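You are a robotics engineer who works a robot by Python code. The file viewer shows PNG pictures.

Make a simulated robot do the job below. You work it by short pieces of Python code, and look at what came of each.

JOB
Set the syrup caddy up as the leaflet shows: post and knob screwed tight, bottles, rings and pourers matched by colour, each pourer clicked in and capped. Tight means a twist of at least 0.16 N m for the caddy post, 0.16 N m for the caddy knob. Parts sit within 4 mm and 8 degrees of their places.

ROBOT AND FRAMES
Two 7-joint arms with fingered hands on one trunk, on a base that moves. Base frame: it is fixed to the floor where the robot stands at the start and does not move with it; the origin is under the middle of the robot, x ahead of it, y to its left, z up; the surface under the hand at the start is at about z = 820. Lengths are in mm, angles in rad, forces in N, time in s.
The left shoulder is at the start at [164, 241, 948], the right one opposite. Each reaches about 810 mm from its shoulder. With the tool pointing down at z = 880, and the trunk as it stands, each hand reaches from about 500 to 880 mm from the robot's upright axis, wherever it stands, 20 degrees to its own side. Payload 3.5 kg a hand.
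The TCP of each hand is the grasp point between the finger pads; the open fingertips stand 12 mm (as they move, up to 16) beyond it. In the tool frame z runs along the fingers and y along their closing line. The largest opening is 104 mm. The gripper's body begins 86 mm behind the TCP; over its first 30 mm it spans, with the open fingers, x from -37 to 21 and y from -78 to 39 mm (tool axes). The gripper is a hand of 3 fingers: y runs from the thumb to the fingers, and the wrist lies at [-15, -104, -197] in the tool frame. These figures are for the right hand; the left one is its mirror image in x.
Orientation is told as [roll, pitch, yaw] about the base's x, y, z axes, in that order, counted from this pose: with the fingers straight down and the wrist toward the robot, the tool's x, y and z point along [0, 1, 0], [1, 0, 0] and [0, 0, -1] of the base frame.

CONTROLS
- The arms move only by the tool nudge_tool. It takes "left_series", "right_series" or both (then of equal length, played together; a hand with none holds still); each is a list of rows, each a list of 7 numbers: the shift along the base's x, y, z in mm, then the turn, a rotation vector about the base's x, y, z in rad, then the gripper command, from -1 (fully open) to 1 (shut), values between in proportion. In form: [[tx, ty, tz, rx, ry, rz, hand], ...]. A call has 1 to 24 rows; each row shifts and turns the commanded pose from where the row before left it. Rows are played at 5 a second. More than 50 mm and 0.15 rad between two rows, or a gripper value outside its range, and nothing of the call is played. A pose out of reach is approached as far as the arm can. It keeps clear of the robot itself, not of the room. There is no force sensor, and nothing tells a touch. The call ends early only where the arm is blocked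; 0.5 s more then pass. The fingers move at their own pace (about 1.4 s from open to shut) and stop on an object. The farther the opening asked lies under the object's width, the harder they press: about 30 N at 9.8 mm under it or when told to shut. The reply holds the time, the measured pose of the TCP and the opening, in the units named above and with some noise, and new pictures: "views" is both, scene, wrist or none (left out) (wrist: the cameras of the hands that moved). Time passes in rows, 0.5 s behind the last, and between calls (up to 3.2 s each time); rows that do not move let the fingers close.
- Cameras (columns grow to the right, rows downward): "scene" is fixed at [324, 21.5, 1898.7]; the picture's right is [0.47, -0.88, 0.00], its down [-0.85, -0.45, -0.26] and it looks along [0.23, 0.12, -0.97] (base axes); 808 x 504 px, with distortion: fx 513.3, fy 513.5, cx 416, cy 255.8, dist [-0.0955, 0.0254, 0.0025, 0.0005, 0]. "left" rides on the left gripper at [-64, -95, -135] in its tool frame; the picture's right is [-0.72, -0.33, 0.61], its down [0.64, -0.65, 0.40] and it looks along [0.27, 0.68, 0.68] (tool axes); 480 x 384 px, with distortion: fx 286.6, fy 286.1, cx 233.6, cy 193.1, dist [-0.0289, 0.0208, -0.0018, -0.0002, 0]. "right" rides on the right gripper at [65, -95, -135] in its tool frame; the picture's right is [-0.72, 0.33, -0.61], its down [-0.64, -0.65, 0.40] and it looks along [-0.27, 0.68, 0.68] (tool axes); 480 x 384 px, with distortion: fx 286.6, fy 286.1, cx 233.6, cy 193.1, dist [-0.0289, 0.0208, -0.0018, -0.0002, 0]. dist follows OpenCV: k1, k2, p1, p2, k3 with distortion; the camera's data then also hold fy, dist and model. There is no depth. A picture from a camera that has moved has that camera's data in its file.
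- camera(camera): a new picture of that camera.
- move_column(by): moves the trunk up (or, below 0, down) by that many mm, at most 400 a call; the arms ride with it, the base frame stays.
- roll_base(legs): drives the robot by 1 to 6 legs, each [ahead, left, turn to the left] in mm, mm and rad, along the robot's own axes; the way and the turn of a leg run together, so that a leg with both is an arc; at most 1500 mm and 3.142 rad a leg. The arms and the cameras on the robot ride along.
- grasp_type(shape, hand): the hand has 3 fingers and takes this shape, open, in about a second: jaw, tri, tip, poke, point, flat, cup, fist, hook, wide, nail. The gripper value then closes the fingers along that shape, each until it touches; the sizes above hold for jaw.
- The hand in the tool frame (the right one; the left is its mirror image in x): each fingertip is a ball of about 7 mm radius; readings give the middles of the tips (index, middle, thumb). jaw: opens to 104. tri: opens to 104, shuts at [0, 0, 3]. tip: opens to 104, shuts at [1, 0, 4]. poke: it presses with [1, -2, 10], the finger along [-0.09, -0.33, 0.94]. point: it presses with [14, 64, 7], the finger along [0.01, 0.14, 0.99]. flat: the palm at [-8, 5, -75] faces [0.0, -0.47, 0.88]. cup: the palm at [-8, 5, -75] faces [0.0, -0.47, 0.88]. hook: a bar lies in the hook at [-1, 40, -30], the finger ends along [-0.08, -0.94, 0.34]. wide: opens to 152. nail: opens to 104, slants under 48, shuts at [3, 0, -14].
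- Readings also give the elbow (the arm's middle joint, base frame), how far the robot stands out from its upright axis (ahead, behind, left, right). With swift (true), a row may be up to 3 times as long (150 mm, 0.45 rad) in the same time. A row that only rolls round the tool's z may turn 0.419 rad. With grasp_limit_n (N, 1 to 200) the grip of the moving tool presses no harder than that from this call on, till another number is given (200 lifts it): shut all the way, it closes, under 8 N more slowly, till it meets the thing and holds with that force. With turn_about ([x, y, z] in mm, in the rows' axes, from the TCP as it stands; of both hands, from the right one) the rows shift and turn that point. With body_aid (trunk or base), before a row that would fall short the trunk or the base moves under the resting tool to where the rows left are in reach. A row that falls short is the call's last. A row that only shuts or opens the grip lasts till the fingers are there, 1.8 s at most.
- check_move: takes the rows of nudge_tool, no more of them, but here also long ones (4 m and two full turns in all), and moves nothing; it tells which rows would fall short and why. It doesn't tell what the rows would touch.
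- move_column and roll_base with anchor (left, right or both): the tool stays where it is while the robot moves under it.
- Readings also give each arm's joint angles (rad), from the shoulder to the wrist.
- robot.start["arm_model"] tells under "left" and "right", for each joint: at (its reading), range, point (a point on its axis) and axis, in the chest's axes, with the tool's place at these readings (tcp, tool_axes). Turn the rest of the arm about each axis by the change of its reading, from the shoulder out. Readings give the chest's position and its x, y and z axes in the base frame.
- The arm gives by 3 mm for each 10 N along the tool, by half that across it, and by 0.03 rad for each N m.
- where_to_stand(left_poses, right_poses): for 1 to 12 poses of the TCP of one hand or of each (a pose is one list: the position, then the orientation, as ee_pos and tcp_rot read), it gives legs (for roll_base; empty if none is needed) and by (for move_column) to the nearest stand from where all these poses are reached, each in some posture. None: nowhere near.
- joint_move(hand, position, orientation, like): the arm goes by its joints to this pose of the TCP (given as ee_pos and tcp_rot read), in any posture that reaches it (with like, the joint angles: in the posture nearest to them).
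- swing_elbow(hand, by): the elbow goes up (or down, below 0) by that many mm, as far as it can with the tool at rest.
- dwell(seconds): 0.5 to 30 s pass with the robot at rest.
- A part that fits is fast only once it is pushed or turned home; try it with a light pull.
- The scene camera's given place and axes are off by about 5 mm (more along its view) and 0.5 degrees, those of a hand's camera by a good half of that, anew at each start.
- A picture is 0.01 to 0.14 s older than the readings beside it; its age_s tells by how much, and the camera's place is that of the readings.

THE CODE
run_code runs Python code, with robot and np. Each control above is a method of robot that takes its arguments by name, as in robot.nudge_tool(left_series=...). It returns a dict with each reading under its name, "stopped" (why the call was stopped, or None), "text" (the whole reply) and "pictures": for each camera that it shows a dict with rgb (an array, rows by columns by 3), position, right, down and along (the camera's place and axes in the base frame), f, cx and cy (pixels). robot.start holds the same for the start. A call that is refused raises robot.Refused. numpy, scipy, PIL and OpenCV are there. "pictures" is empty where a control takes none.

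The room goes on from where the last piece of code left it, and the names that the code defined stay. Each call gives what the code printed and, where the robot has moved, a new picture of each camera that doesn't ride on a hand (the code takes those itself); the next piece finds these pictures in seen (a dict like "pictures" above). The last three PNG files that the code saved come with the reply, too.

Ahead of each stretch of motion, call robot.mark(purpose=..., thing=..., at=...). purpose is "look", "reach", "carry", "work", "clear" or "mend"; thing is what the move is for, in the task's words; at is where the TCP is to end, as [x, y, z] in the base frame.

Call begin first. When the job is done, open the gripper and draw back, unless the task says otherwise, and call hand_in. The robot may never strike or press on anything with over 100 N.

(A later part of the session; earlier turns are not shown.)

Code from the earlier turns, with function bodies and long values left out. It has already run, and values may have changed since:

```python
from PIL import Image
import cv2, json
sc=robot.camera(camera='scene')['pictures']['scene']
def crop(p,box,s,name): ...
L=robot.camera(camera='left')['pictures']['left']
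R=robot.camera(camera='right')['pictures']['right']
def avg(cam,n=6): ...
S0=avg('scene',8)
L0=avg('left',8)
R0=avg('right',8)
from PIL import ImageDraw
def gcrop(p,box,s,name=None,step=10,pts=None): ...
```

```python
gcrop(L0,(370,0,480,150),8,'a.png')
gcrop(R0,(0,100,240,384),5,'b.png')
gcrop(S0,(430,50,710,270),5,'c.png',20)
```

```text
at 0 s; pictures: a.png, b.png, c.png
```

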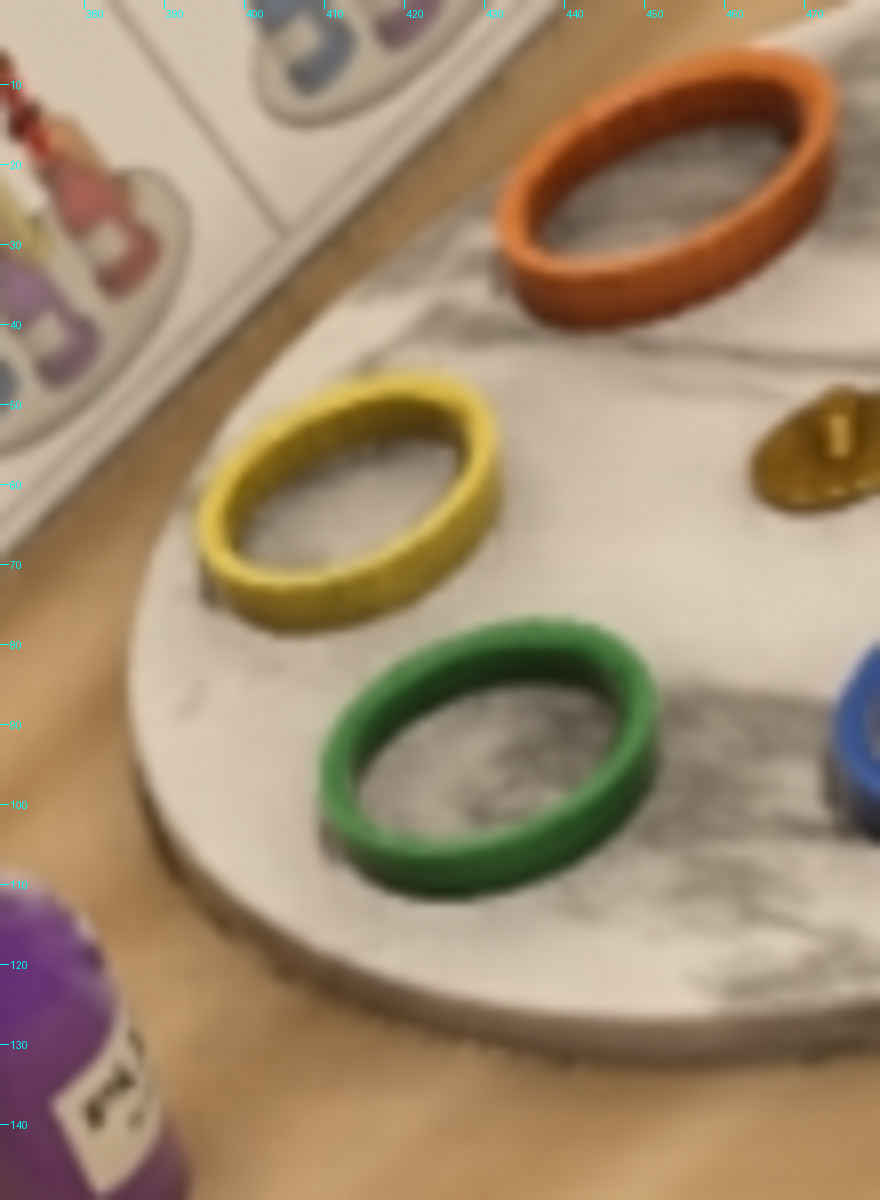

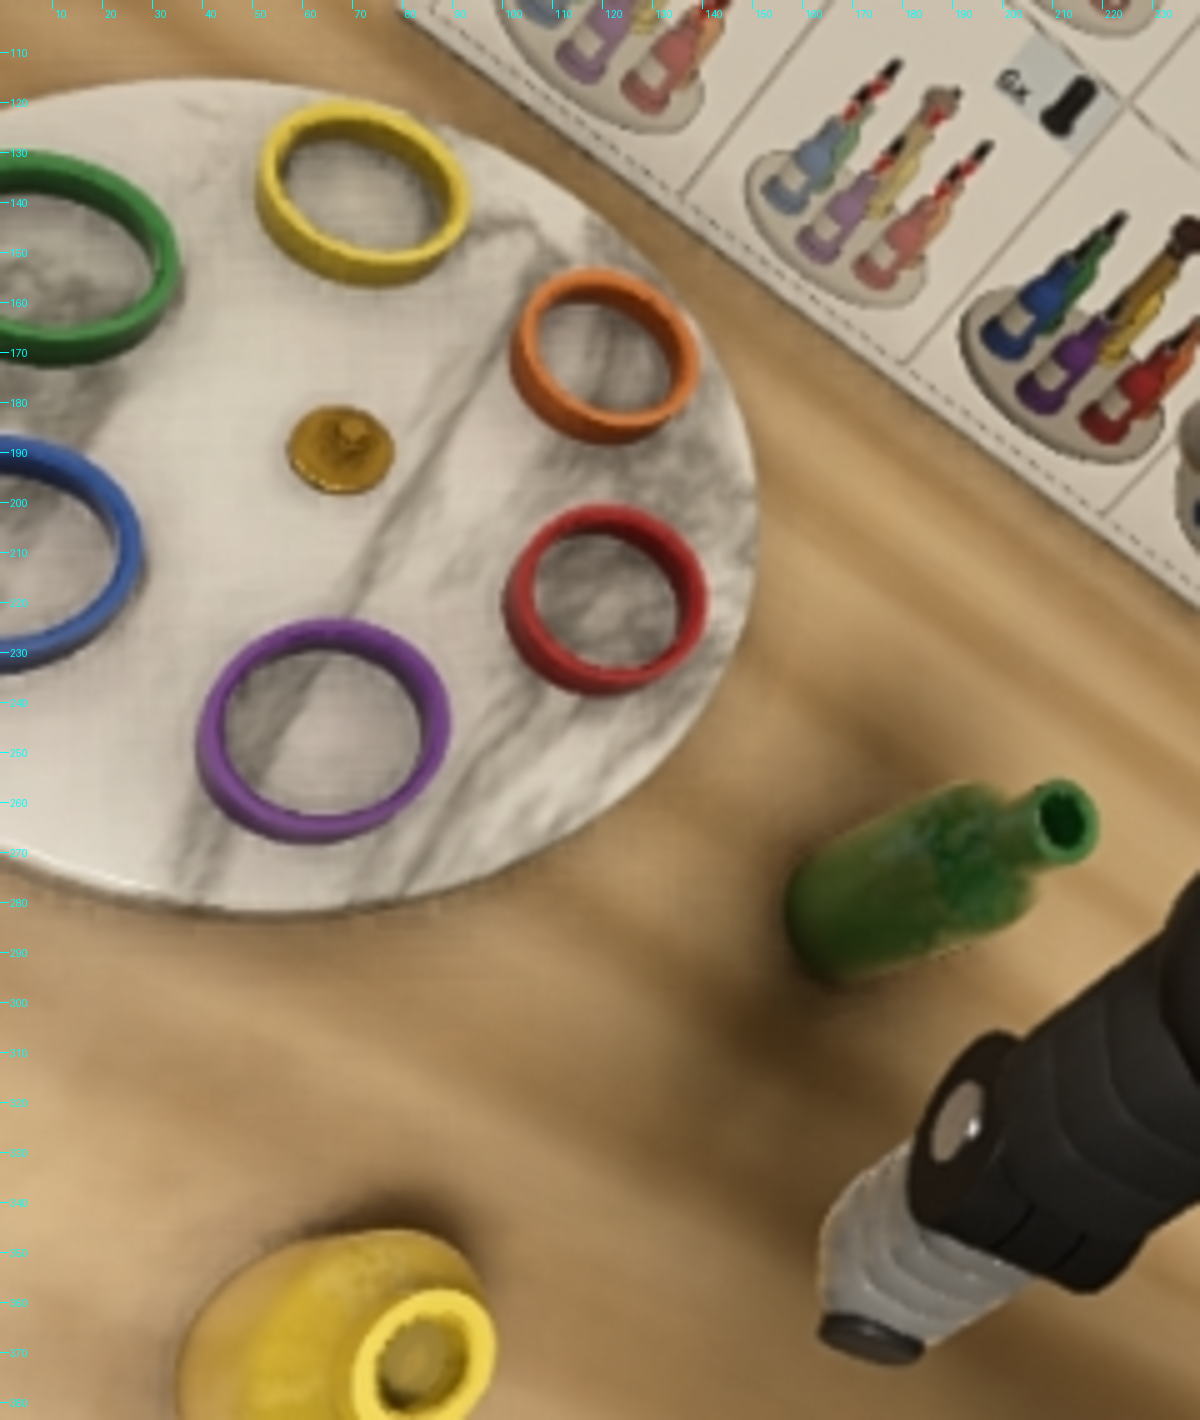

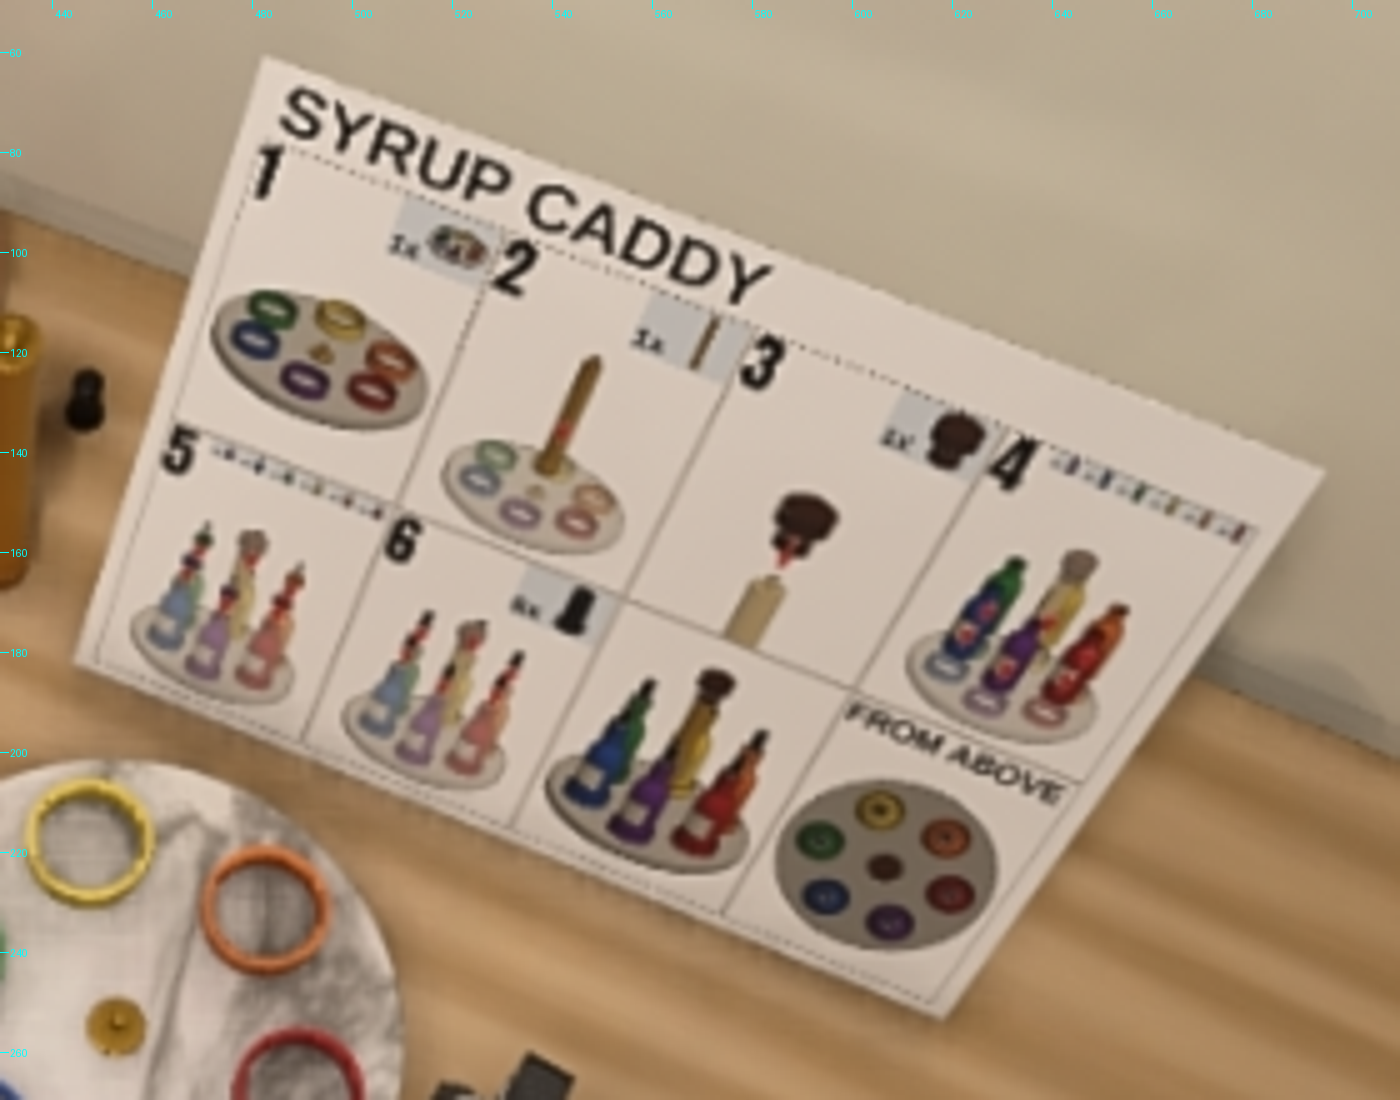

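```python
from scipy.spatial.transform import Rotation as Rot
from scipy.optimize import least_squares
np.set_printoptions(precision=2,suppress=True,linewidth=160)
def camRT(p,corr=None):
    M=np.array([p['right'],p['down'],p['along']]).T
    U,_,Vt=np.linalg.svd(M);M=U@Vt
    t=np.array(p['position'],float)
    if corr is not None:
        t=t+M@corr[:3]; M=M@Rot.from_rotvec(corr[3:6]).as_matrix()
    return M,t
def proj(p,X,corr=None):
    M,t=camRT(p,corr); q=(np.atleast_2d(X)-t)@M
    x=q[:,0]/q[:,2];y=q[:,1]/q[:,2];k1,k2,p1,p2,k3=p['dist'];r2=x*x+y*y
    f=1+k1*r2+k2*r2*r2
    xd=x*f+2*p1*x*y+p2*(r2+2*x*x);yd=y*f+p1*(r2+2*y*y)+2*p2*x*y
    return np.c_[p['f']*xd+p['cx'],p['fy']*yd+p['cy']]
def ray(p,uv,corr=None):
    M,t=camRT(p,corr);K=np.array([[p['f'],0,p['cx']],[0,p['fy'],p['cy']],[0,0,1.]])
    xy=cv2.undistortPointsIter(np.array(uv,float).reshape(-1,1,2),K,np.array(p['dist']),None,None,(3,50,1e-9)).reshape(-1,2)
    d=np.c_[xy,np.ones(len(xy))]@M.T
    return t,d/np.linalg.norm(d,axis=1)[:,None]
def atz(p,uv,z,corr=None):
    t,d=ray(p,uv,corr); r=t+d*((z-t[2])/d[:,2])[:,None]
    return r[0] if np.ndim(uv)==1 else r
obs=[]
def add(img,org,s,d):
    for k,(X,Y) in d.items(): obs.append((img,k,np.array([org[0]+X/s-.5,org[1]+Y/s-.5])))
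IM={'S0':(S0,'scene'),'L0':(L0,'left'),'R0':(R0,'right')}
add('S0',(340,70),8,dict(m_red=(637,135),m_orange=(258,404),m_purple=(258,1074),posttop=(737,388),c1=(245,219),c2=(532,557),c3=(862,449),c4=(224,833),tfl=(262,3),lbl=(838,902)))
add('L0',(230,0),8,dict(m_red=(235,497),m_orange=(277,821),m_purple=(1023,848),posttop=(485,122),c1=(154,1036),c2=(575,812),c3=(627,533),c4=(696,1125),tfl=(22,1050),lbl=(1072,605)))
add('R0',(0,0),4.5,dict(c2=(162,115),c3=(455,198),lbl=(358,456),lbr=(1156,1050),g1=(812,358),g2=(1015,545),g3=(612,624)))
add('S0',(430,50),5,dict(lbr=(945,1019),g1=(393,507),g2=(623,599),g3=(302,741)))
add('L0',(370,0),8,dict(g3=(289,232),r_orange=(667,163),r_yellow=(348,480),r_green=(489,742)))
add('S0',(245,140),6.5,dict(p_green=(632,149),p_red=(564,284),p_blue=(493,422),p_orange=(420,563),p_purple=(348,710),p_yellow=(272,859),s_green=(623,117),s_red=(550,251),s_blue=(480,393),s_orange=(405,543),s_purple=(333,689),s_yellow=(252,840),k1=(607,72),k2=(733,121),k3=(178,909),k4=(320,968),tnl=(36,1075)))
add('L0',(260,140),6,dict(p_green=(188,139),p_red=(283,233),p_blue=(394,340),p_orange=(521,466),p_purple=(675,617),p_yellow=(857,794),s_green=(150,100),s_red=(245,197),s_blue=(352,301),s_orange=(486,430),s_purple=(640,582),s_yellow=(828,767),k2=(213,65),k1=(110,163),k4=(1062,829),k3=(872,978),tnl=(1063,1365)))
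add('S0',(385,190),7,dict(r_yellow=(440,198),r_orange=(686,291),r_red=(733,548),r_purple=(523,712),r_green=(231,352),hub=(478,458),m_green=(1138,745)))
add('R0',(0,100),5,dict(r_yellow=(365,184),r_orange=(608,349),r_red=(610,594),r_purple=(326,725),hub=(341,450),m_green=(1063,821)))
def tri(lst):
    A=np.zeros((3,3));b=np.zeros(3)
    for p,uv,c in lst:
        t,d=ray(p,uv,c);P=np.eye(3)-np.outer(d[0],d[0]);A+=P;b+=P@t
    return np.linalg.solve(A,b)
CORR={'scene':np.zeros(6),'left':np.zeros(6),'right':np.zeros(6)}
def ba(groups,verbose=True):
    names=sorted({o[1] for o in obs})
    X0=np.array([tri([(IM[i][0],uv,CORR[IM[i][1]]) for i,k,uv in obs if k==n]) for n in names])
    cams=['scene','left','right']
    sig=np.array([[4,4,7,.006,.006,.006],[2.5,2.5,3,.004,.004,.004],[2.5,2.5,3,.004,.004,.004]])
    def res(x):
        c=x[:18].reshape(3,6);X=x[18:].reshape(-1,3);r=[(c/sig).ravel()]
        for i in IM:
            oo=[o for o in obs if o[0]==i]
            if not oo: continue
            r.append(((proj(IM[i][0],X[[names.index(o[1]) for o in oo]],c[cams.index(IM[i][1])])-np.array([o[2] for o in oo]))/.35).ravel())
        for g in groups:
            z=X[[names.index(n) for n in g],2]; r.append((z-z.mean())/.4)
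        return np.concatenate(r)
    s=least_squares(res,np.r_[np.concatenate([CORR[c] for c in cams]),X0.ravel()],loss='soft_l1',x_scale='jac')
    c=s.x[:18].reshape(3,6);X=s.x[18:].reshape(-1,3)
    for i,n in enumerate(cams): CORR[n]=c[i]; print(n,c[i,:3],np.degrees(c[i,3:]))
    print('rms',np.sqrt(np.mean(s.fun**2)))
    return dict(zip(names,X))
cols=['green','red','blue','orange','purple','yellow']
G=[['p_'+c for c in cols],['s_'+c for c in cols],['r_'+c for c in cols if c!='blue'],['m_red','m_orange','m_purple','m_green'],['c1','c2','c3','c4'],['k1','k2','k3','k4'],['tfl','tnl'],['lbl','lbr']]
P=ba(G)
for k,v in P.items(): print(k,v)
```

```text
scene [-0.21 -0.05 -5.43] [-0.25  0.12 -0.27]
left [ 0.78 -0.65  2.86] [-0.03 -0.08  0.02]
right [-0.33  0.05 -2.31] [-0.1  -0.12  0.1 ]
rms 0.42495804359904726
c1 [857.09 426.41 852.27]
c2 [799.87 299.48 852.33]
c3 [875.33 233.17 852.2 ]
c4 [684.85 334.04 852.32]
g1 [832.41  77.31 949.85]
g2 [843.21 -23.82 945.15]
g3 [770.7   71.21 832.99]
hub [610.94  82.33 843.23]
k1 [705.78 424.51 844.47]
k2 [709.7  376.55 844.35]
k3 [380.45 395.55 844.41]
k4 [385.59 346.34 844.3 ]
lbl [759.31 178.73 825.23]
lbr [ 794.48 -237.49  825.26]
m_green [ 597.19 -118.71  944.66]
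m_orange [763.41 359.75 944.67]
m_purple [600.21 267.28 944.54]
m_red [882.62 310.95 944.69]
p_blue [571.57 387.66 856.66]
p_green [680.01 397.58 856.69]
p_orange [517.5  383.1  856.68]
p_purple [462.71 377.91 856.63]
p_red [625.8  392.71 856.64]
p_yellow [408.74 372.96 856.71]
posttop [ 788.52  234.05 1018.25]
r_green [600.94 163.61 855.79]
r_orange [684.55  49.9  855.88]
r_purple [544.19  34.65 855.85]
r_red [618.56   1.82 855.84]
r_yellow [675.77 130.48 855.93]
s_blue [572.64 388.19 882.21]
s_green [680.   397.25 882.21]
s_orange [517.19 382.79 882.24]
s_purple [463.52 377.88 882.15]
s_red [625.73 393.33 882.13]
s_yellow [409.08 373.36 882.24]
tfl [939.69 470.18 824.22]
tnl [311.73 414.92 824.24]
at 0 s; pictures: none, as the robot has not moved
```

```python
def circ(c,r,z,n=60):
    a=np.linspace(0,2*np.pi,n);return np.c_[c[0]+r*np.cos(a),c[1]+r*np.sin(a),np.full(n,z)]
def over(p,cam,curves,box=None,s=8,name=None,pad=12,step=10):
    uv=[proj(p,c,CORR[cam]) for c in curves]
    if box is None:
        a=np.vstack(uv);h,w=p['rgb'].shape[:2]
        box=(max(0,int(a[:,0].min()-pad)),max(0,int(a[:,1].min()-pad)),min(w,int(a[:,0].max()+pad)),min(h,int(a[:,1].max()+pad)))
    im=gcrop(p,box,s,step=step);d=ImageDraw.Draw(im)
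    for u in uv:
        q=[((x-box[0]+.5)*s,(y-box[1]+.5)*s) for x,y in u]
        if len(q)==1: d.ellipse([q[0][0]-2,q[0][1]-2,q[0][0]+2,q[0][1]+2],fill=(0,255,0))
        else: d.line(q,fill=(0,255,255),width=1)
    if name: im.save(name)
    return im
def hcat(ims,name):
    W=sum(i.width for i in ims);H=max(i.height for i in ims);o=Image.new('RGB',(W,H));x=0
    for i in ims:o.paste(i,(x,0));x+=i.width
    o.save(name)
def lathe(c,prof,z0=0): return [circ(c,r,z+z0) for r,z in prof]
ZT=824.5
for k,uv in dict(blue_m=(385+84/7-.5,190+946/7-.5)).items(): P['m_blue']=atz(S0,uv,944.6,CORR['scene'])
P['m_yellow']=atz(R0,(424/5-.5,100+1362/5-.5),944.6,CORR['right'])
P['c5']=atz(S0,(245+566/6.5-.5,140+1148/6.5-.5),852.3,CORR['scene'])
P['c6']=atz(S0,(245+816/6.5-.5,140+1124/6.5-.5),852.3,CORR['scene'])
P['r_blue']=atz(S0,(385+270/7-.5,190+610/7-.5),855.9,CORR['scene'])
P['knob']=tri([(S0,(340+450/8-.5,70+918/8-.5),CORR['scene']),(L0,(230+915/8-.5,895/8-.5),CORR['left'])])
for k in ['m_blue','m_yellow','c5','c6','r_blue','knob']: print(k,P[k])
cv=[]
for c in ['red','orange','purple']: cv+=lathe(P['m_'+c],[(20,0),(20,80),(11,100),(11,120),(7,120)],ZT)
cv+=lathe(P['posttop'],[(14,0),(14,8),(12,194),(3,204)],ZT)
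cv+=lathe(P['knob'],[(10,0),(18,22),(18,30)],ZT)
for c in ['c1','c2','c3','c4']: cv+=lathe(P[c],[(8.5,0),(6,28)],ZT)
over(S0,'scene',cv,(340,70,470,240),8,'a.png');over(L0,'left',cv,(230,0,410,170),8,'b.png')
cv2_=[]
for c in cols: cv2_+=lathe(P['r_'+c],[(27,855.9),(22.5,855.9),(27,841)])
cv2_+=lathe(P['hub'],[(12.5,843),(3,853),(121,841),(121,ZT)])
cv2_+=lathe(P['m_green'],[(20,0),(20,80),(11,100),(11,120),(7,120)],ZT)+lathe(P['m_yellow'],[(20,0),(20,80),(11,100),(11,120),(7,120)],ZT)
hcat([over(R0,'right',cv+cv2_,(0,0,240,384),4),over(L0,'left',cv2_,(370,0,480,150),8)],'c.png')
```

```text
m_blue [413.45 107.76 944.6 ]
m_yellow [436.93 -52.2  944.6 ]
c5 [373.84 242.35 852.3 ]
c6 [418.33 176.25 852.3 ]
r_blue [536.06 115.21 855.9 ]
knob [689.48 264.67 858.52]
at 0 s; pictures: a.png, b.png, c.png
```

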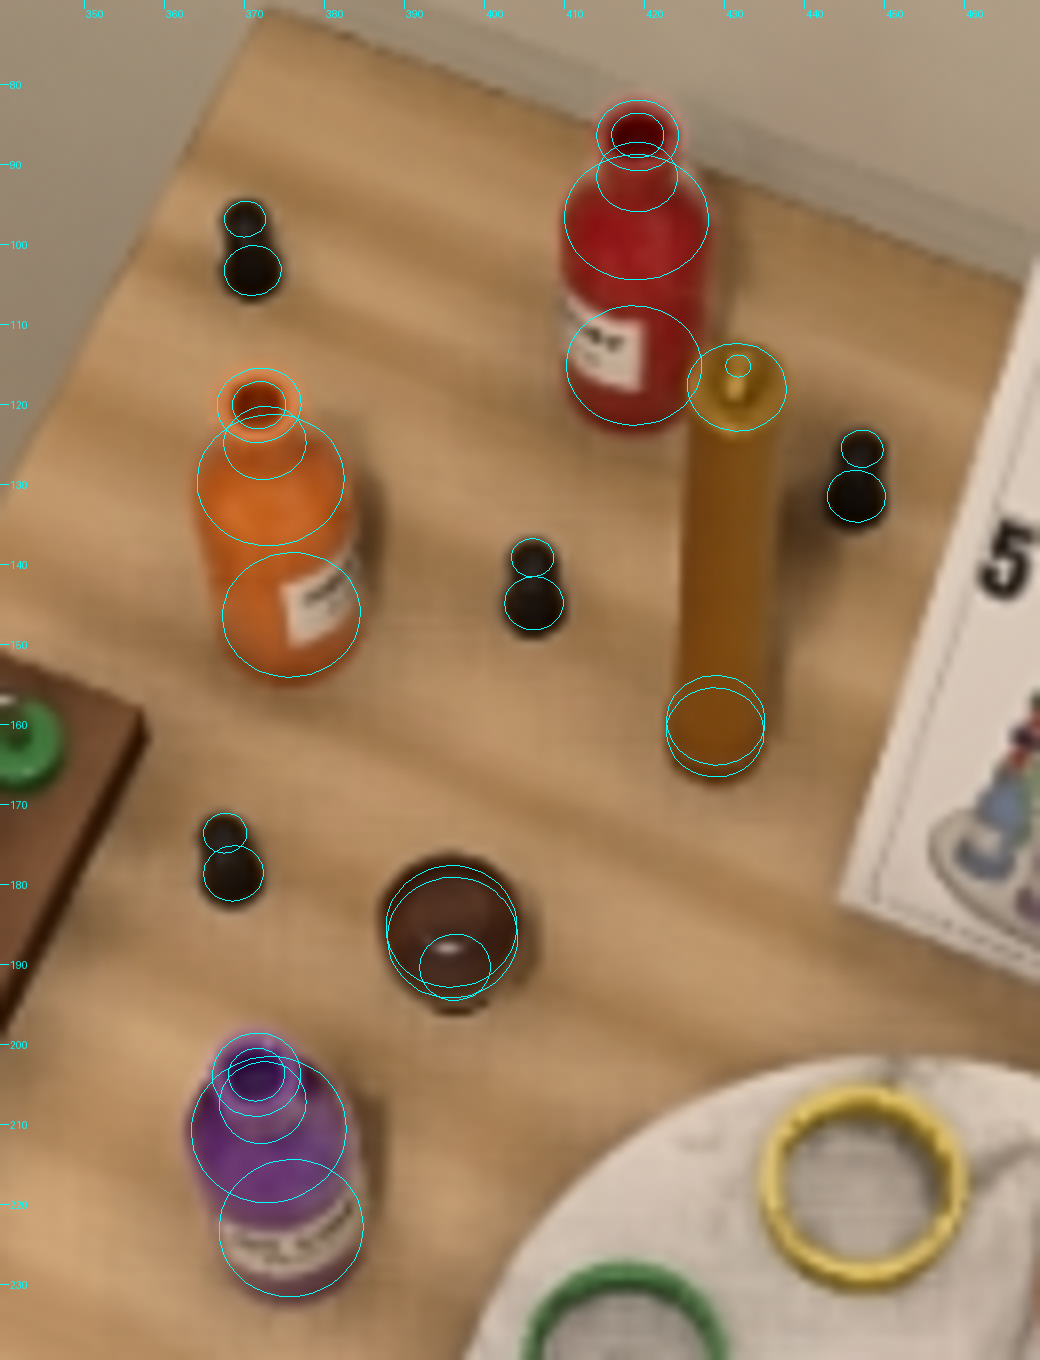

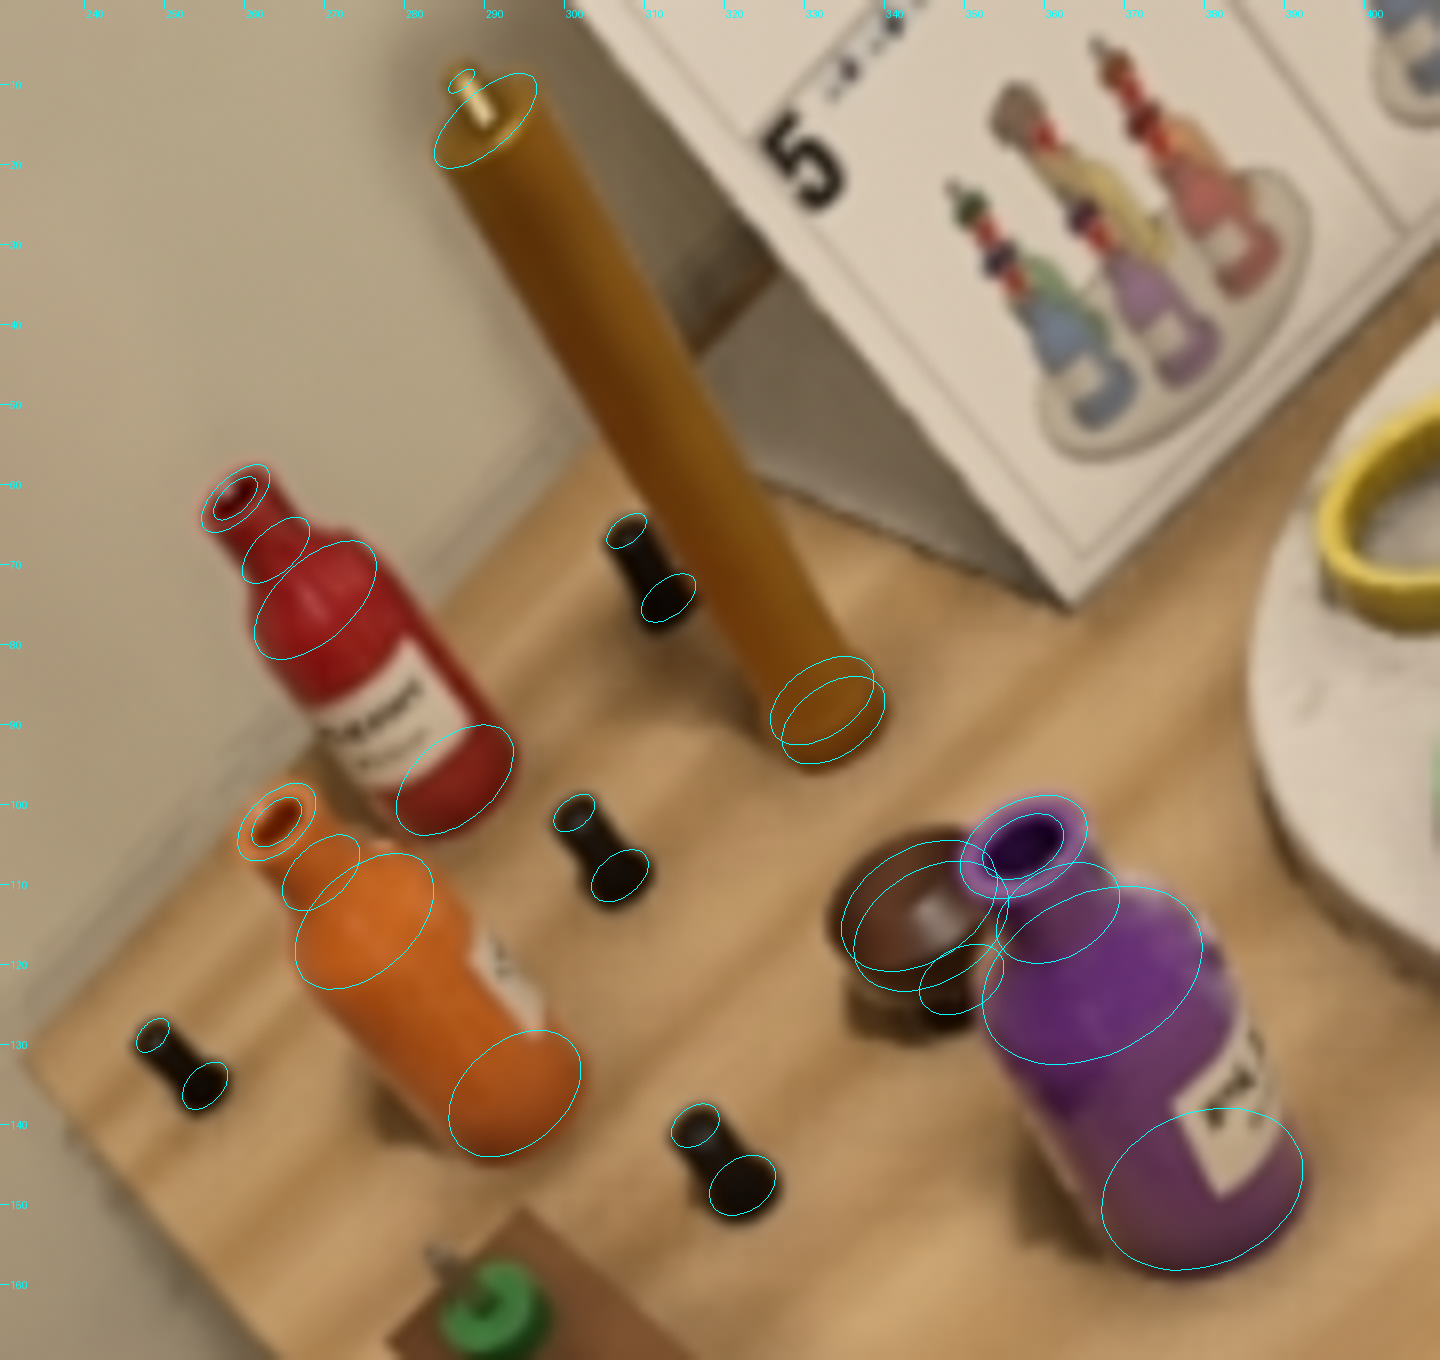

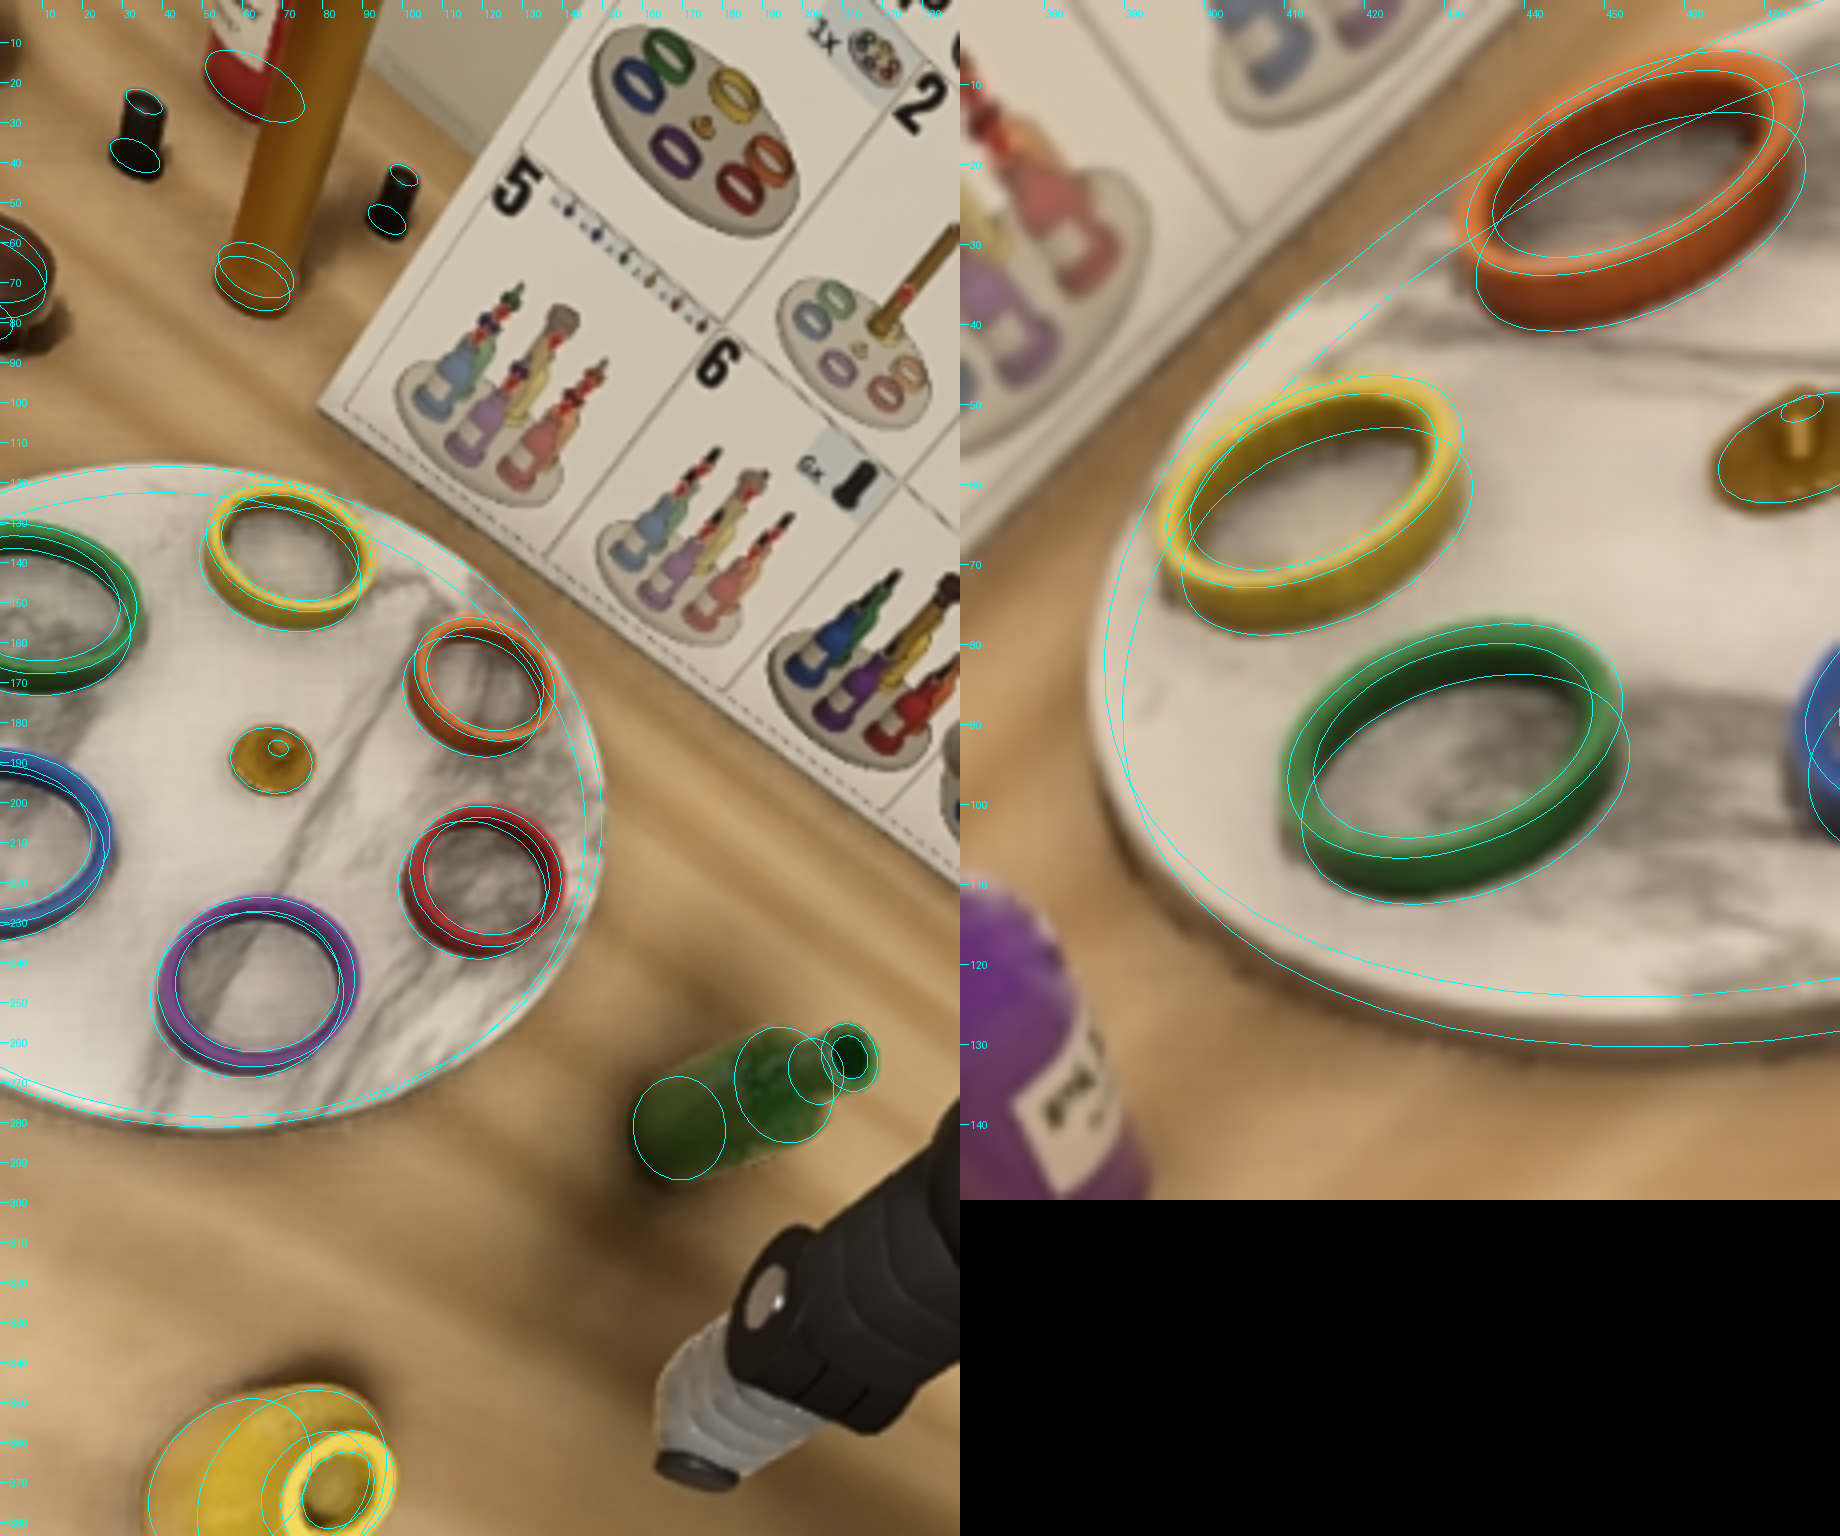

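```python
AM=robot.start['arm_model']
R0T=np.array([[0,1,0],[1,0,0],[0,0,-1.]]).T
def rpy2R(r): return Rot.from_euler('xyz',r).as_matrix()@R0T
def R2rpy(R): return Rot.from_matrix(R@R0T.T).as_euler('xyz')
def chest_of(r): 
    A=np.array(r['chest axes']).T;U,_,V=np.linalg.svd(A);return np.array(r['chest position']),U@V
_AM={h:{k:np.array(v) for k,v in AM[h].items()} for h in AM}
def rodr(a,t):
    K=np.array([[0,-a[2],a[1]],[a[2],0,-a[0]],[-a[1],a[0],0]]);return np.eye(3)+np.sin(t)*K+(1-np.cos(t))*K@K
def fk(h,q,ch,full=False):
    m=_AM[h];R=np.eye(3);t=np.zeros(3);pts=[];ax=[]
    for i in range(7):
        a=m['axis'][i]/np.linalg.norm(m['axis'][i]);p=m['point'][i]
        pts.append(ch[0]+ch[1]@(R@p+t));ax.append(ch[1]@R@a)
        Ri=rodr(a,q[i]-m['at'][i]);t=t+R@(p-Ri@p);R=R@Ri
    pos=ch[0]+ch[1]@(R@m['tcp']+t);Rt=ch[1]@R@m['tool_axes'].T
    return (pos,Rt,np.array(pts),np.array(ax)) if full else (pos,Rt)
def ik(h,pos,R,ch,q0,it=60,center=0.02):
    m=_AM[h];lo=m['range'][:,0]+.03;hi=m['range'][:,1]-.03;q=np.clip(np.array(q0,float),lo,hi)
    for k in range(it):
        p,Rt,pts,ax=fk(h,q,ch,True)
        e=np.r_[(pos-p)/300,Rot.from_matrix(R@Rt.T).as_rotvec()]
        J=np.vstack([np.cross(ax,p-pts).T/300,ax.T])
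        free=np.ones(7,bool)
        for _ in range(3):
            Jf=J*free;Ji=Jf.T@np.linalg.inv(Jf@Jf.T+1e-4*np.eye(6))
            u=(q-(lo+hi)/2)/((hi-lo)/2)
            dq=Ji@e+((np.eye(7)-Ji@Jf)@(-u**5*center*5*free) if k<it-8 else 0)
            dq*=free
            bad=((q+dq>hi)&(q>=hi-1e-6))|((q+dq<lo)&(q<=lo+1e-6))
            if not bad.any():break
            free&=~bad
        n=np.abs(dq).max()
        if n>.3:dq*=.3/n
        q=np.clip(q+dq,lo,hi)
        if n<1e-4:break
    p,Rt=fk(h,q,ch)
    return q,np.linalg.norm(pos-p),np.linalg.norm(Rot.from_matrix(R@Rt.T).as_rotvec())
ST=robot.start
CH0=chest_of(ST)
print(fk('left',ST['left_joint angles'],CH0)[0])
def yawrange(h,pos,ch,q0,y0=0):
    q,e,a=ik(h,np.array(pos,float),rpy2R([0,0,y0]),ch,q0,100)
    if e>1 or a>.01: return None
    out=[]
    for sg in(-1,1):
        qq=q;y=y0
        while abs(y-y0)<3.5:
            q2,e,a=ik(h,np.array(pos,float),rpy2R([0,0,y+sg*.1]),ch,qq,25)
            if e>1 or a>.01:break
            qq=q2;y+=sg*.1
        out.append(round(y,1))
    return out
T={'post':[788,234,1005],'hubpost':[611,82,1025],'knob':[689,265,853],'hubknob':[611,82,1065],'red':[883,311,935],'c3':[875,233,843],'c1':[857,426,843],'c5':[374,242,843],'pyel':[409,373,852],'blue':[413,108,935],'r_or':[685,50,975],'r_pur':[544,35,975]}
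for nm,ch in dict(now=CH0,up150=(CH0[0]+[0,0,150],CH0[1]),up300=(CH0[0]+[0,0,300],CH0[1]),up300s=(np.array([0,0,1255.]),np.eye(3))).items():
    print(nm,{k:yawrange('left',v,ch,ST['left_joint angles'],-.3) for k,v in T.items()})
print(robot.where_to_stand(left_poses=[list(v)+[0,0,-.3] for v in T.values()])['text'])
```

```text
[ 390.07  429.09 1146.72]
now {'post': None, 'hubpost': None, 'knob': [-1.5, 0.9], 'hubknob': None, 'red': None, 'c3': None, 'c1': None, 'c5': None, 'pyel': [-3.7, -0.2], 'blue': [-2.6, 0.1], 'r_or': None, 'r_pur': None}
up150 {'post': None, 'hubpost': None, 'knob': [-1.5, 0.9], 'hubknob': None, 'red': None, 'c3': None, 'c1': None, 'c5': None, 'pyel': None, 'blue': None, 'r_or': None, 'r_pur': None}
up300 {'post': None, 'hubpost': [-1.5, -0.3], 'knob': [-0.7, 0.2], 'hubknob': [-1.5, -0.3], 'red': None, 'c3': None, 'c1': None, 'c5': None, 'pyel': [-3.8, 2.3], 'blue': None, 'r_or': None, 'r_pur': None}
up300s {'post': None, 'hubpost': None, 'knob': None, 'hubknob': None, 'red': None, 'c3': None, 'c1': None, 'c5': [-3.8, 1.9], 'pyel': [-3.3, 3.2], 'blue': None, 'r_or': None, 'r_pur': None}
legs: [[300.0, 675.0, 0.0], [0.0, 0.0, -1.571]]
by: 100.0
at 0 s; pictures: scene
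```

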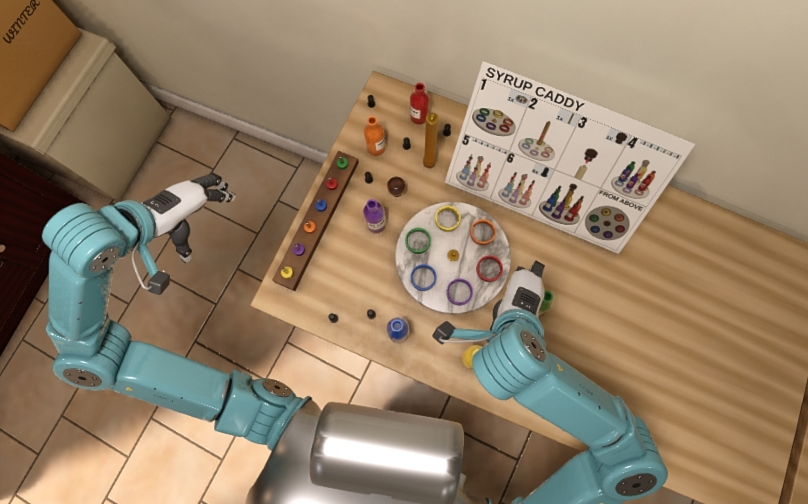

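```python
import time
rng=np.random.default_rng(0)
def mik(h,pos,R,ch,n=8,q0=None):
    m=_AM[h];best=None
    for i in range(n):
        qs=q0 if (i==0 and q0 is not None) else rng.uniform(m['range'][:,0]*.7+m['range'][:,1]*.3-.3,m['range'][:,1]*.7+m['range'][:,0]*.3+.3)
        q,e,a=ik(h,np.array(pos,float),R,ch,qs,50)
        if best is None or e+a*300<best[1]+best[2]*300:best=(q,e,a)
        if e<.5 and a<.005:break
    return best
def rows_to(p0,R0_,p1,R1_,g,n=None,smax=45,amax=.14):
    rv=Rot.from_matrix(R1_@R0_.T).as_rotvec();d=np.array(p1,float)-p0
    if n is None:n=max(1,int(np.ceil(max(np.linalg.norm(d)/smax,np.linalg.norm(rv)/amax))))
    return [list(d/n)+list(rv/n)+[g]]*n
pl=np.array(ST['left_ee_pos']);Rl=rpy2R(ST['left_tcp_rot'])
for k in ['post','hubpost','hubknob','red','c3','c1','c5']:
    print(k,robot.check_move(left_series=rows_to(pl,Rl,T[k],rpy2R([0,0,0]),-1,n=1))['text'])
    t=time.time();print([(y,round(mik('left',T[k],rpy2R([0,0,y]),CH0,5)[1])) for y in(-1,-.5,0,.5)],time.time()-t)
```

```text
post left hand would fall short: row 1 (row 1: joint 2 at its end (1 is at the shoulder); short by 81.0 mm and 0.0 rad; another posture of the arm reaches the last pose; with body_aid the robot looks for a place from which the rows are in reach)
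left fingertips at the last pose, as now bent (base frame): [[846.0, 228.0, 1002.0], [847.0, 245.0, 1001.0], [729.0, 234.0, 1003.0]]
[(-1, 59), (-0.5, 21), (0, 0), (0.5, 2)] 1.1797549724578857
hubpost left hand would fall short: row 1 (row 1: joint 2 at its end (1 is at the shoulder); short by 66.0 mm and 0.0 rad; another posture of the arm reaches the last pose; with body_aid the robot looks for a place from which the rows are in reach)
left fingertips at the last pose, as now bent (base frame): [[669.0, 76.0, 1022.0], [670.0, 93.0, 1021.0], [552.0, 82.0, 1023.0]]
[(-1, 0), (-0.5, 0), (0, 0), (0.5, 0)] 0.569554328918457
hubknob left hand would fall short: row 1 (row 1: joint 2 at its end (1 is at the shoulder); short by 83.0 mm and 0.0 rad; another posture of the arm reaches the last pose; with body_aid the robot looks for a place from which the rows are in reach)
left fingertips at the last pose, as now bent (base frame): [[669.0, 76.0, 1062.0], [670.0, 93.0, 1061.0], [552.0, 82.0, 1063.0]]
[(-1, 34), (-0.5, 0), (0, 0), (0.5, 0)] 0.5003135204315186
red left hand would fall short: row 1 (row 1: joint 2 at its end (1 is at the shoulder); short by 135.0 mm and 0.0 rad; no clear posture reaches the last pose from here; it does with the base 200.0 mm ahead and 0.0 to the left; with body_aid the robot looks for a place from which the rows are in reach)
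left fingertips at the last pose, as now bent (base frame): [[941.0, 305.0, 932.0], [942.0, 322.0, 931.0], [824.0, 311.0, 933.0]]
[(-1, 125), (-0.5, 101), (0, 67), (0.5, 66)] 1.3312599658966064
c3 left hand would fall short: row 1 (row 1: joint 2 at its end (1 is at the shoulder); short by 122.0 mm and 0.0 rad; no clear posture reaches the last pose from here; it does with the base 100.0 mm ahead and 0.0 to the left; it does with the tool turned by [0.0, -0.524, 0.0] rad about the base axes; with body_aid the robot looks for a place from which the rows are in reach)
left fingertips at the last pose, as now bent (base frame): [[933.0, 227.0, 840.0], [934.0, 244.0, 839.0], [816.0, 233.0, 841.0]]
[(-1, 98), (-0.5, 66), (0, 32), (0.5, 38)] 1.3772258758544922
c1 left hand would fall short: row 1 (row 1: joint 2 at its end (1 is at the shoulder); short by 77.0 mm and 0.0 rad; no clear posture reaches the last pose from here; it does with the base 100.0 mm ahead and 0.0 to the left; it does with the tool turned by [0.0, -0.524, 0.0] rad about the base axes; with body_aid the robot looks for a place from which the rows are in reach)
left fingertips at the last pose, as now bent (base frame): [[915.0, 420.0, 840.0], [916.0, 437.0, 839.0], [798.0, 426.0, 841.0]]
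[(-1, 130), (-0.5, 91), (0, 46), (0.5, 35)] 1.3118550777435303
c5 left hand would fall short: row 1 (row 1: joint 4 at its end (1 is at the shoulder); short by 120.0 mm and 0.0 rad; the last pose is in reach with the trunk moved by 250.0 mm; with body_aid the robot looks for a place from which the rows are in reach)
left fingertips at the last pose, as now bent (base frame): [[432.0, 236.0, 840.0], [433.0, 253.0, 839.0], [315.0, 242.0, 841.0]]
[(-1, 20), (-0.5, 50), (0, 67), (0.5, 63)] 0.8592677116394043
at 0 s; pictures: scene
```

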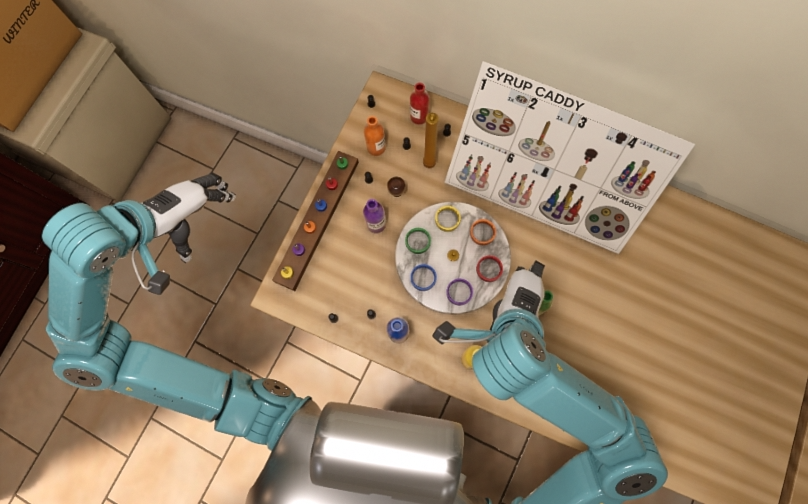

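```python
def wts(l=None,r=None):
    kw={}
    if l: kw['left_poses']=[list(map(float,x)) for x in l]
    if r: kw['right_poses']=[list(map(float,x)) for x in r]
    o=robot.where_to_stand(**kw);return o.get('legs'),o.get('by')
for k in T: print(k,wts([T[k]+[0,0,0]]))
print('screw',wts([T['hubknob']+[0,0,y] for y in(-1.5,-.8,0,.8)]+[T['post']+[0,0,0]]))
print('screw2',wts([T['hubknob']+[0,0,y] for y in(-2,-1.5,-.8,0,.8,1.3)]+[T['post']+[0,0,0]]))
for z in (1100,1200,1300,1400,1500,1600): print(z,[wts([[x,241,z,0,0,0]]) for x in (600,700,800)])
```

```text
post ([[75.0, 0.0, 0.0], [0.0, 0.0, -0.262]], 100.0)
hubpost ([], 0.0)
knob ([], 0.0)
hubknob ([], 100.0)
red ([[225.0, 0.0, 0.0], [0.0, 0.0, -0.262]], 200.0)
c3 ([[75.0, 0.0, 0.0], [0.0, 0.0, -0.524]], 0.0)
c1 ([[225.0, 0.0, 0.0], [0.0, 0.0, -0.262]], 200.0)
c5 ([[-150.0, 0.0, 0.0]], 0.0)
pyel ([], 100.0)
blue ([], 0.0)
r_or ([[0.0, 0.0, -0.262]], 0.0)
r_pur ([], 0.0)
screw ([[75.0, 0.0, 0.0], [0.0, 0.0, -0.262]], 100.0)
screw2 ([[75.0, 0.0, 0.0], [0.0, 0.0, -0.262]], 100.0)
1100 [([], 100.0), ([[75.0, 0.0, 0.0]], 200.0), ([[225.0, 0.0, 0.0]], 200.0)]
1200 [([[75.0, 0.0, 0.0]], 100.0), ([[150.0, 0.0, 0.0]], 200.0), ([[225.0, 0.0, 0.0]], 200.0)]
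1300 [([[75.0, 0.0, 0.0]], 300.0), ([[150.0, 0.0, 0.0]], 300.0), ([[225.0, 0.0, 0.0]], 400.0)]
1400 [([[75.0, 0.0, 0.0]], 400.0), ([[225.0, 0.0, 0.0]], 300.0), ([[225.0, 0.0, 0.0]], 500.0)]
1500 [([[75.0, 0.0, 0.0]], 500.0), ([[150.0, 0.0, 0.0]], 600.0), ([[225.0, 0.0, 0.0], [0.0, 0.0, -0.262]], 500.0)]
1600 [([[75.0, 0.0, 0.0]], 600.0), ([[150.0, 0.0, 0.0]], 700.0), ([[225.0, 0.0, 0.0], [0.0, 0.0, -0.262]], 600.0)]
at 0 s; pictures: scene
```

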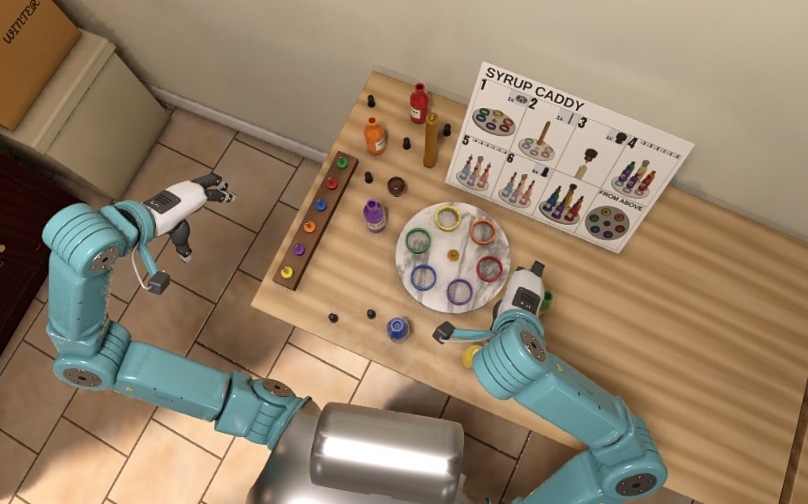

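```python
I3=(np.zeros(3),np.eye(3))
np.set_printoptions(precision=3)
for h in ('left','right'):
    p,R,pts,ax=fk(h,np.zeros(7),I3,True);print(h,p,'\n',R,'\n',pts,'\n',ax)
np.set_printoptions(precision=2)
import scipy;print(scipy.__version__)
```

```text
left [ -15.38   225.263 -800.345] 
 [[-0.     0.799 -0.602]
 [ 1.     0.    -0.   ]
 [ 0.    -0.602 -0.799]] 
 [[  20.     173.5      0.   ]
 [  20.     240.5      0.   ]
 [  19.956  240.469  -90.525]
 [  48.69   240.446 -301.58 ]
 [  19.889  240.412 -390.704]
 [  19.927  240.398 -579.968]
 [  19.992  240.354 -634.982]] 
 [[ 0. -1.  0.]
 [ 1.  0. -0.]
 [ 0. -0.  1.]
 [-0. -1. -0.]
 [ 0.  0.  1.]
 [ 0. -1.  0.]
 [ 0. -0.  1.]]
right [ -15.352 -225.234 -800.459] 
 [[ 0.     0.799 -0.602]
 [ 1.     0.     0.   ]
 [ 0.    -0.602 -0.799]] 
 [[  20.    -173.5      0.   ]
 [  20.    -240.5      0.   ]
 [  20.047 -240.466  -90.501]
 [  48.639 -240.399 -301.628]
 [  19.93  -240.431 -390.822]
 [  19.886 -240.434 -580.072]
 [  19.894 -240.4   -634.998]] 
 [[ 0. -1.  0.]
 [-1.  0.  0.]
 [-0.  0. -1.]
 [ 0. -1. -0.]
 [ 0.  0. -1.]
 [ 0. -1. -0.]
 [ 0.  0. -1.]]
1.16.1
at 0 s; pictures: none, as the robot has not moved
```

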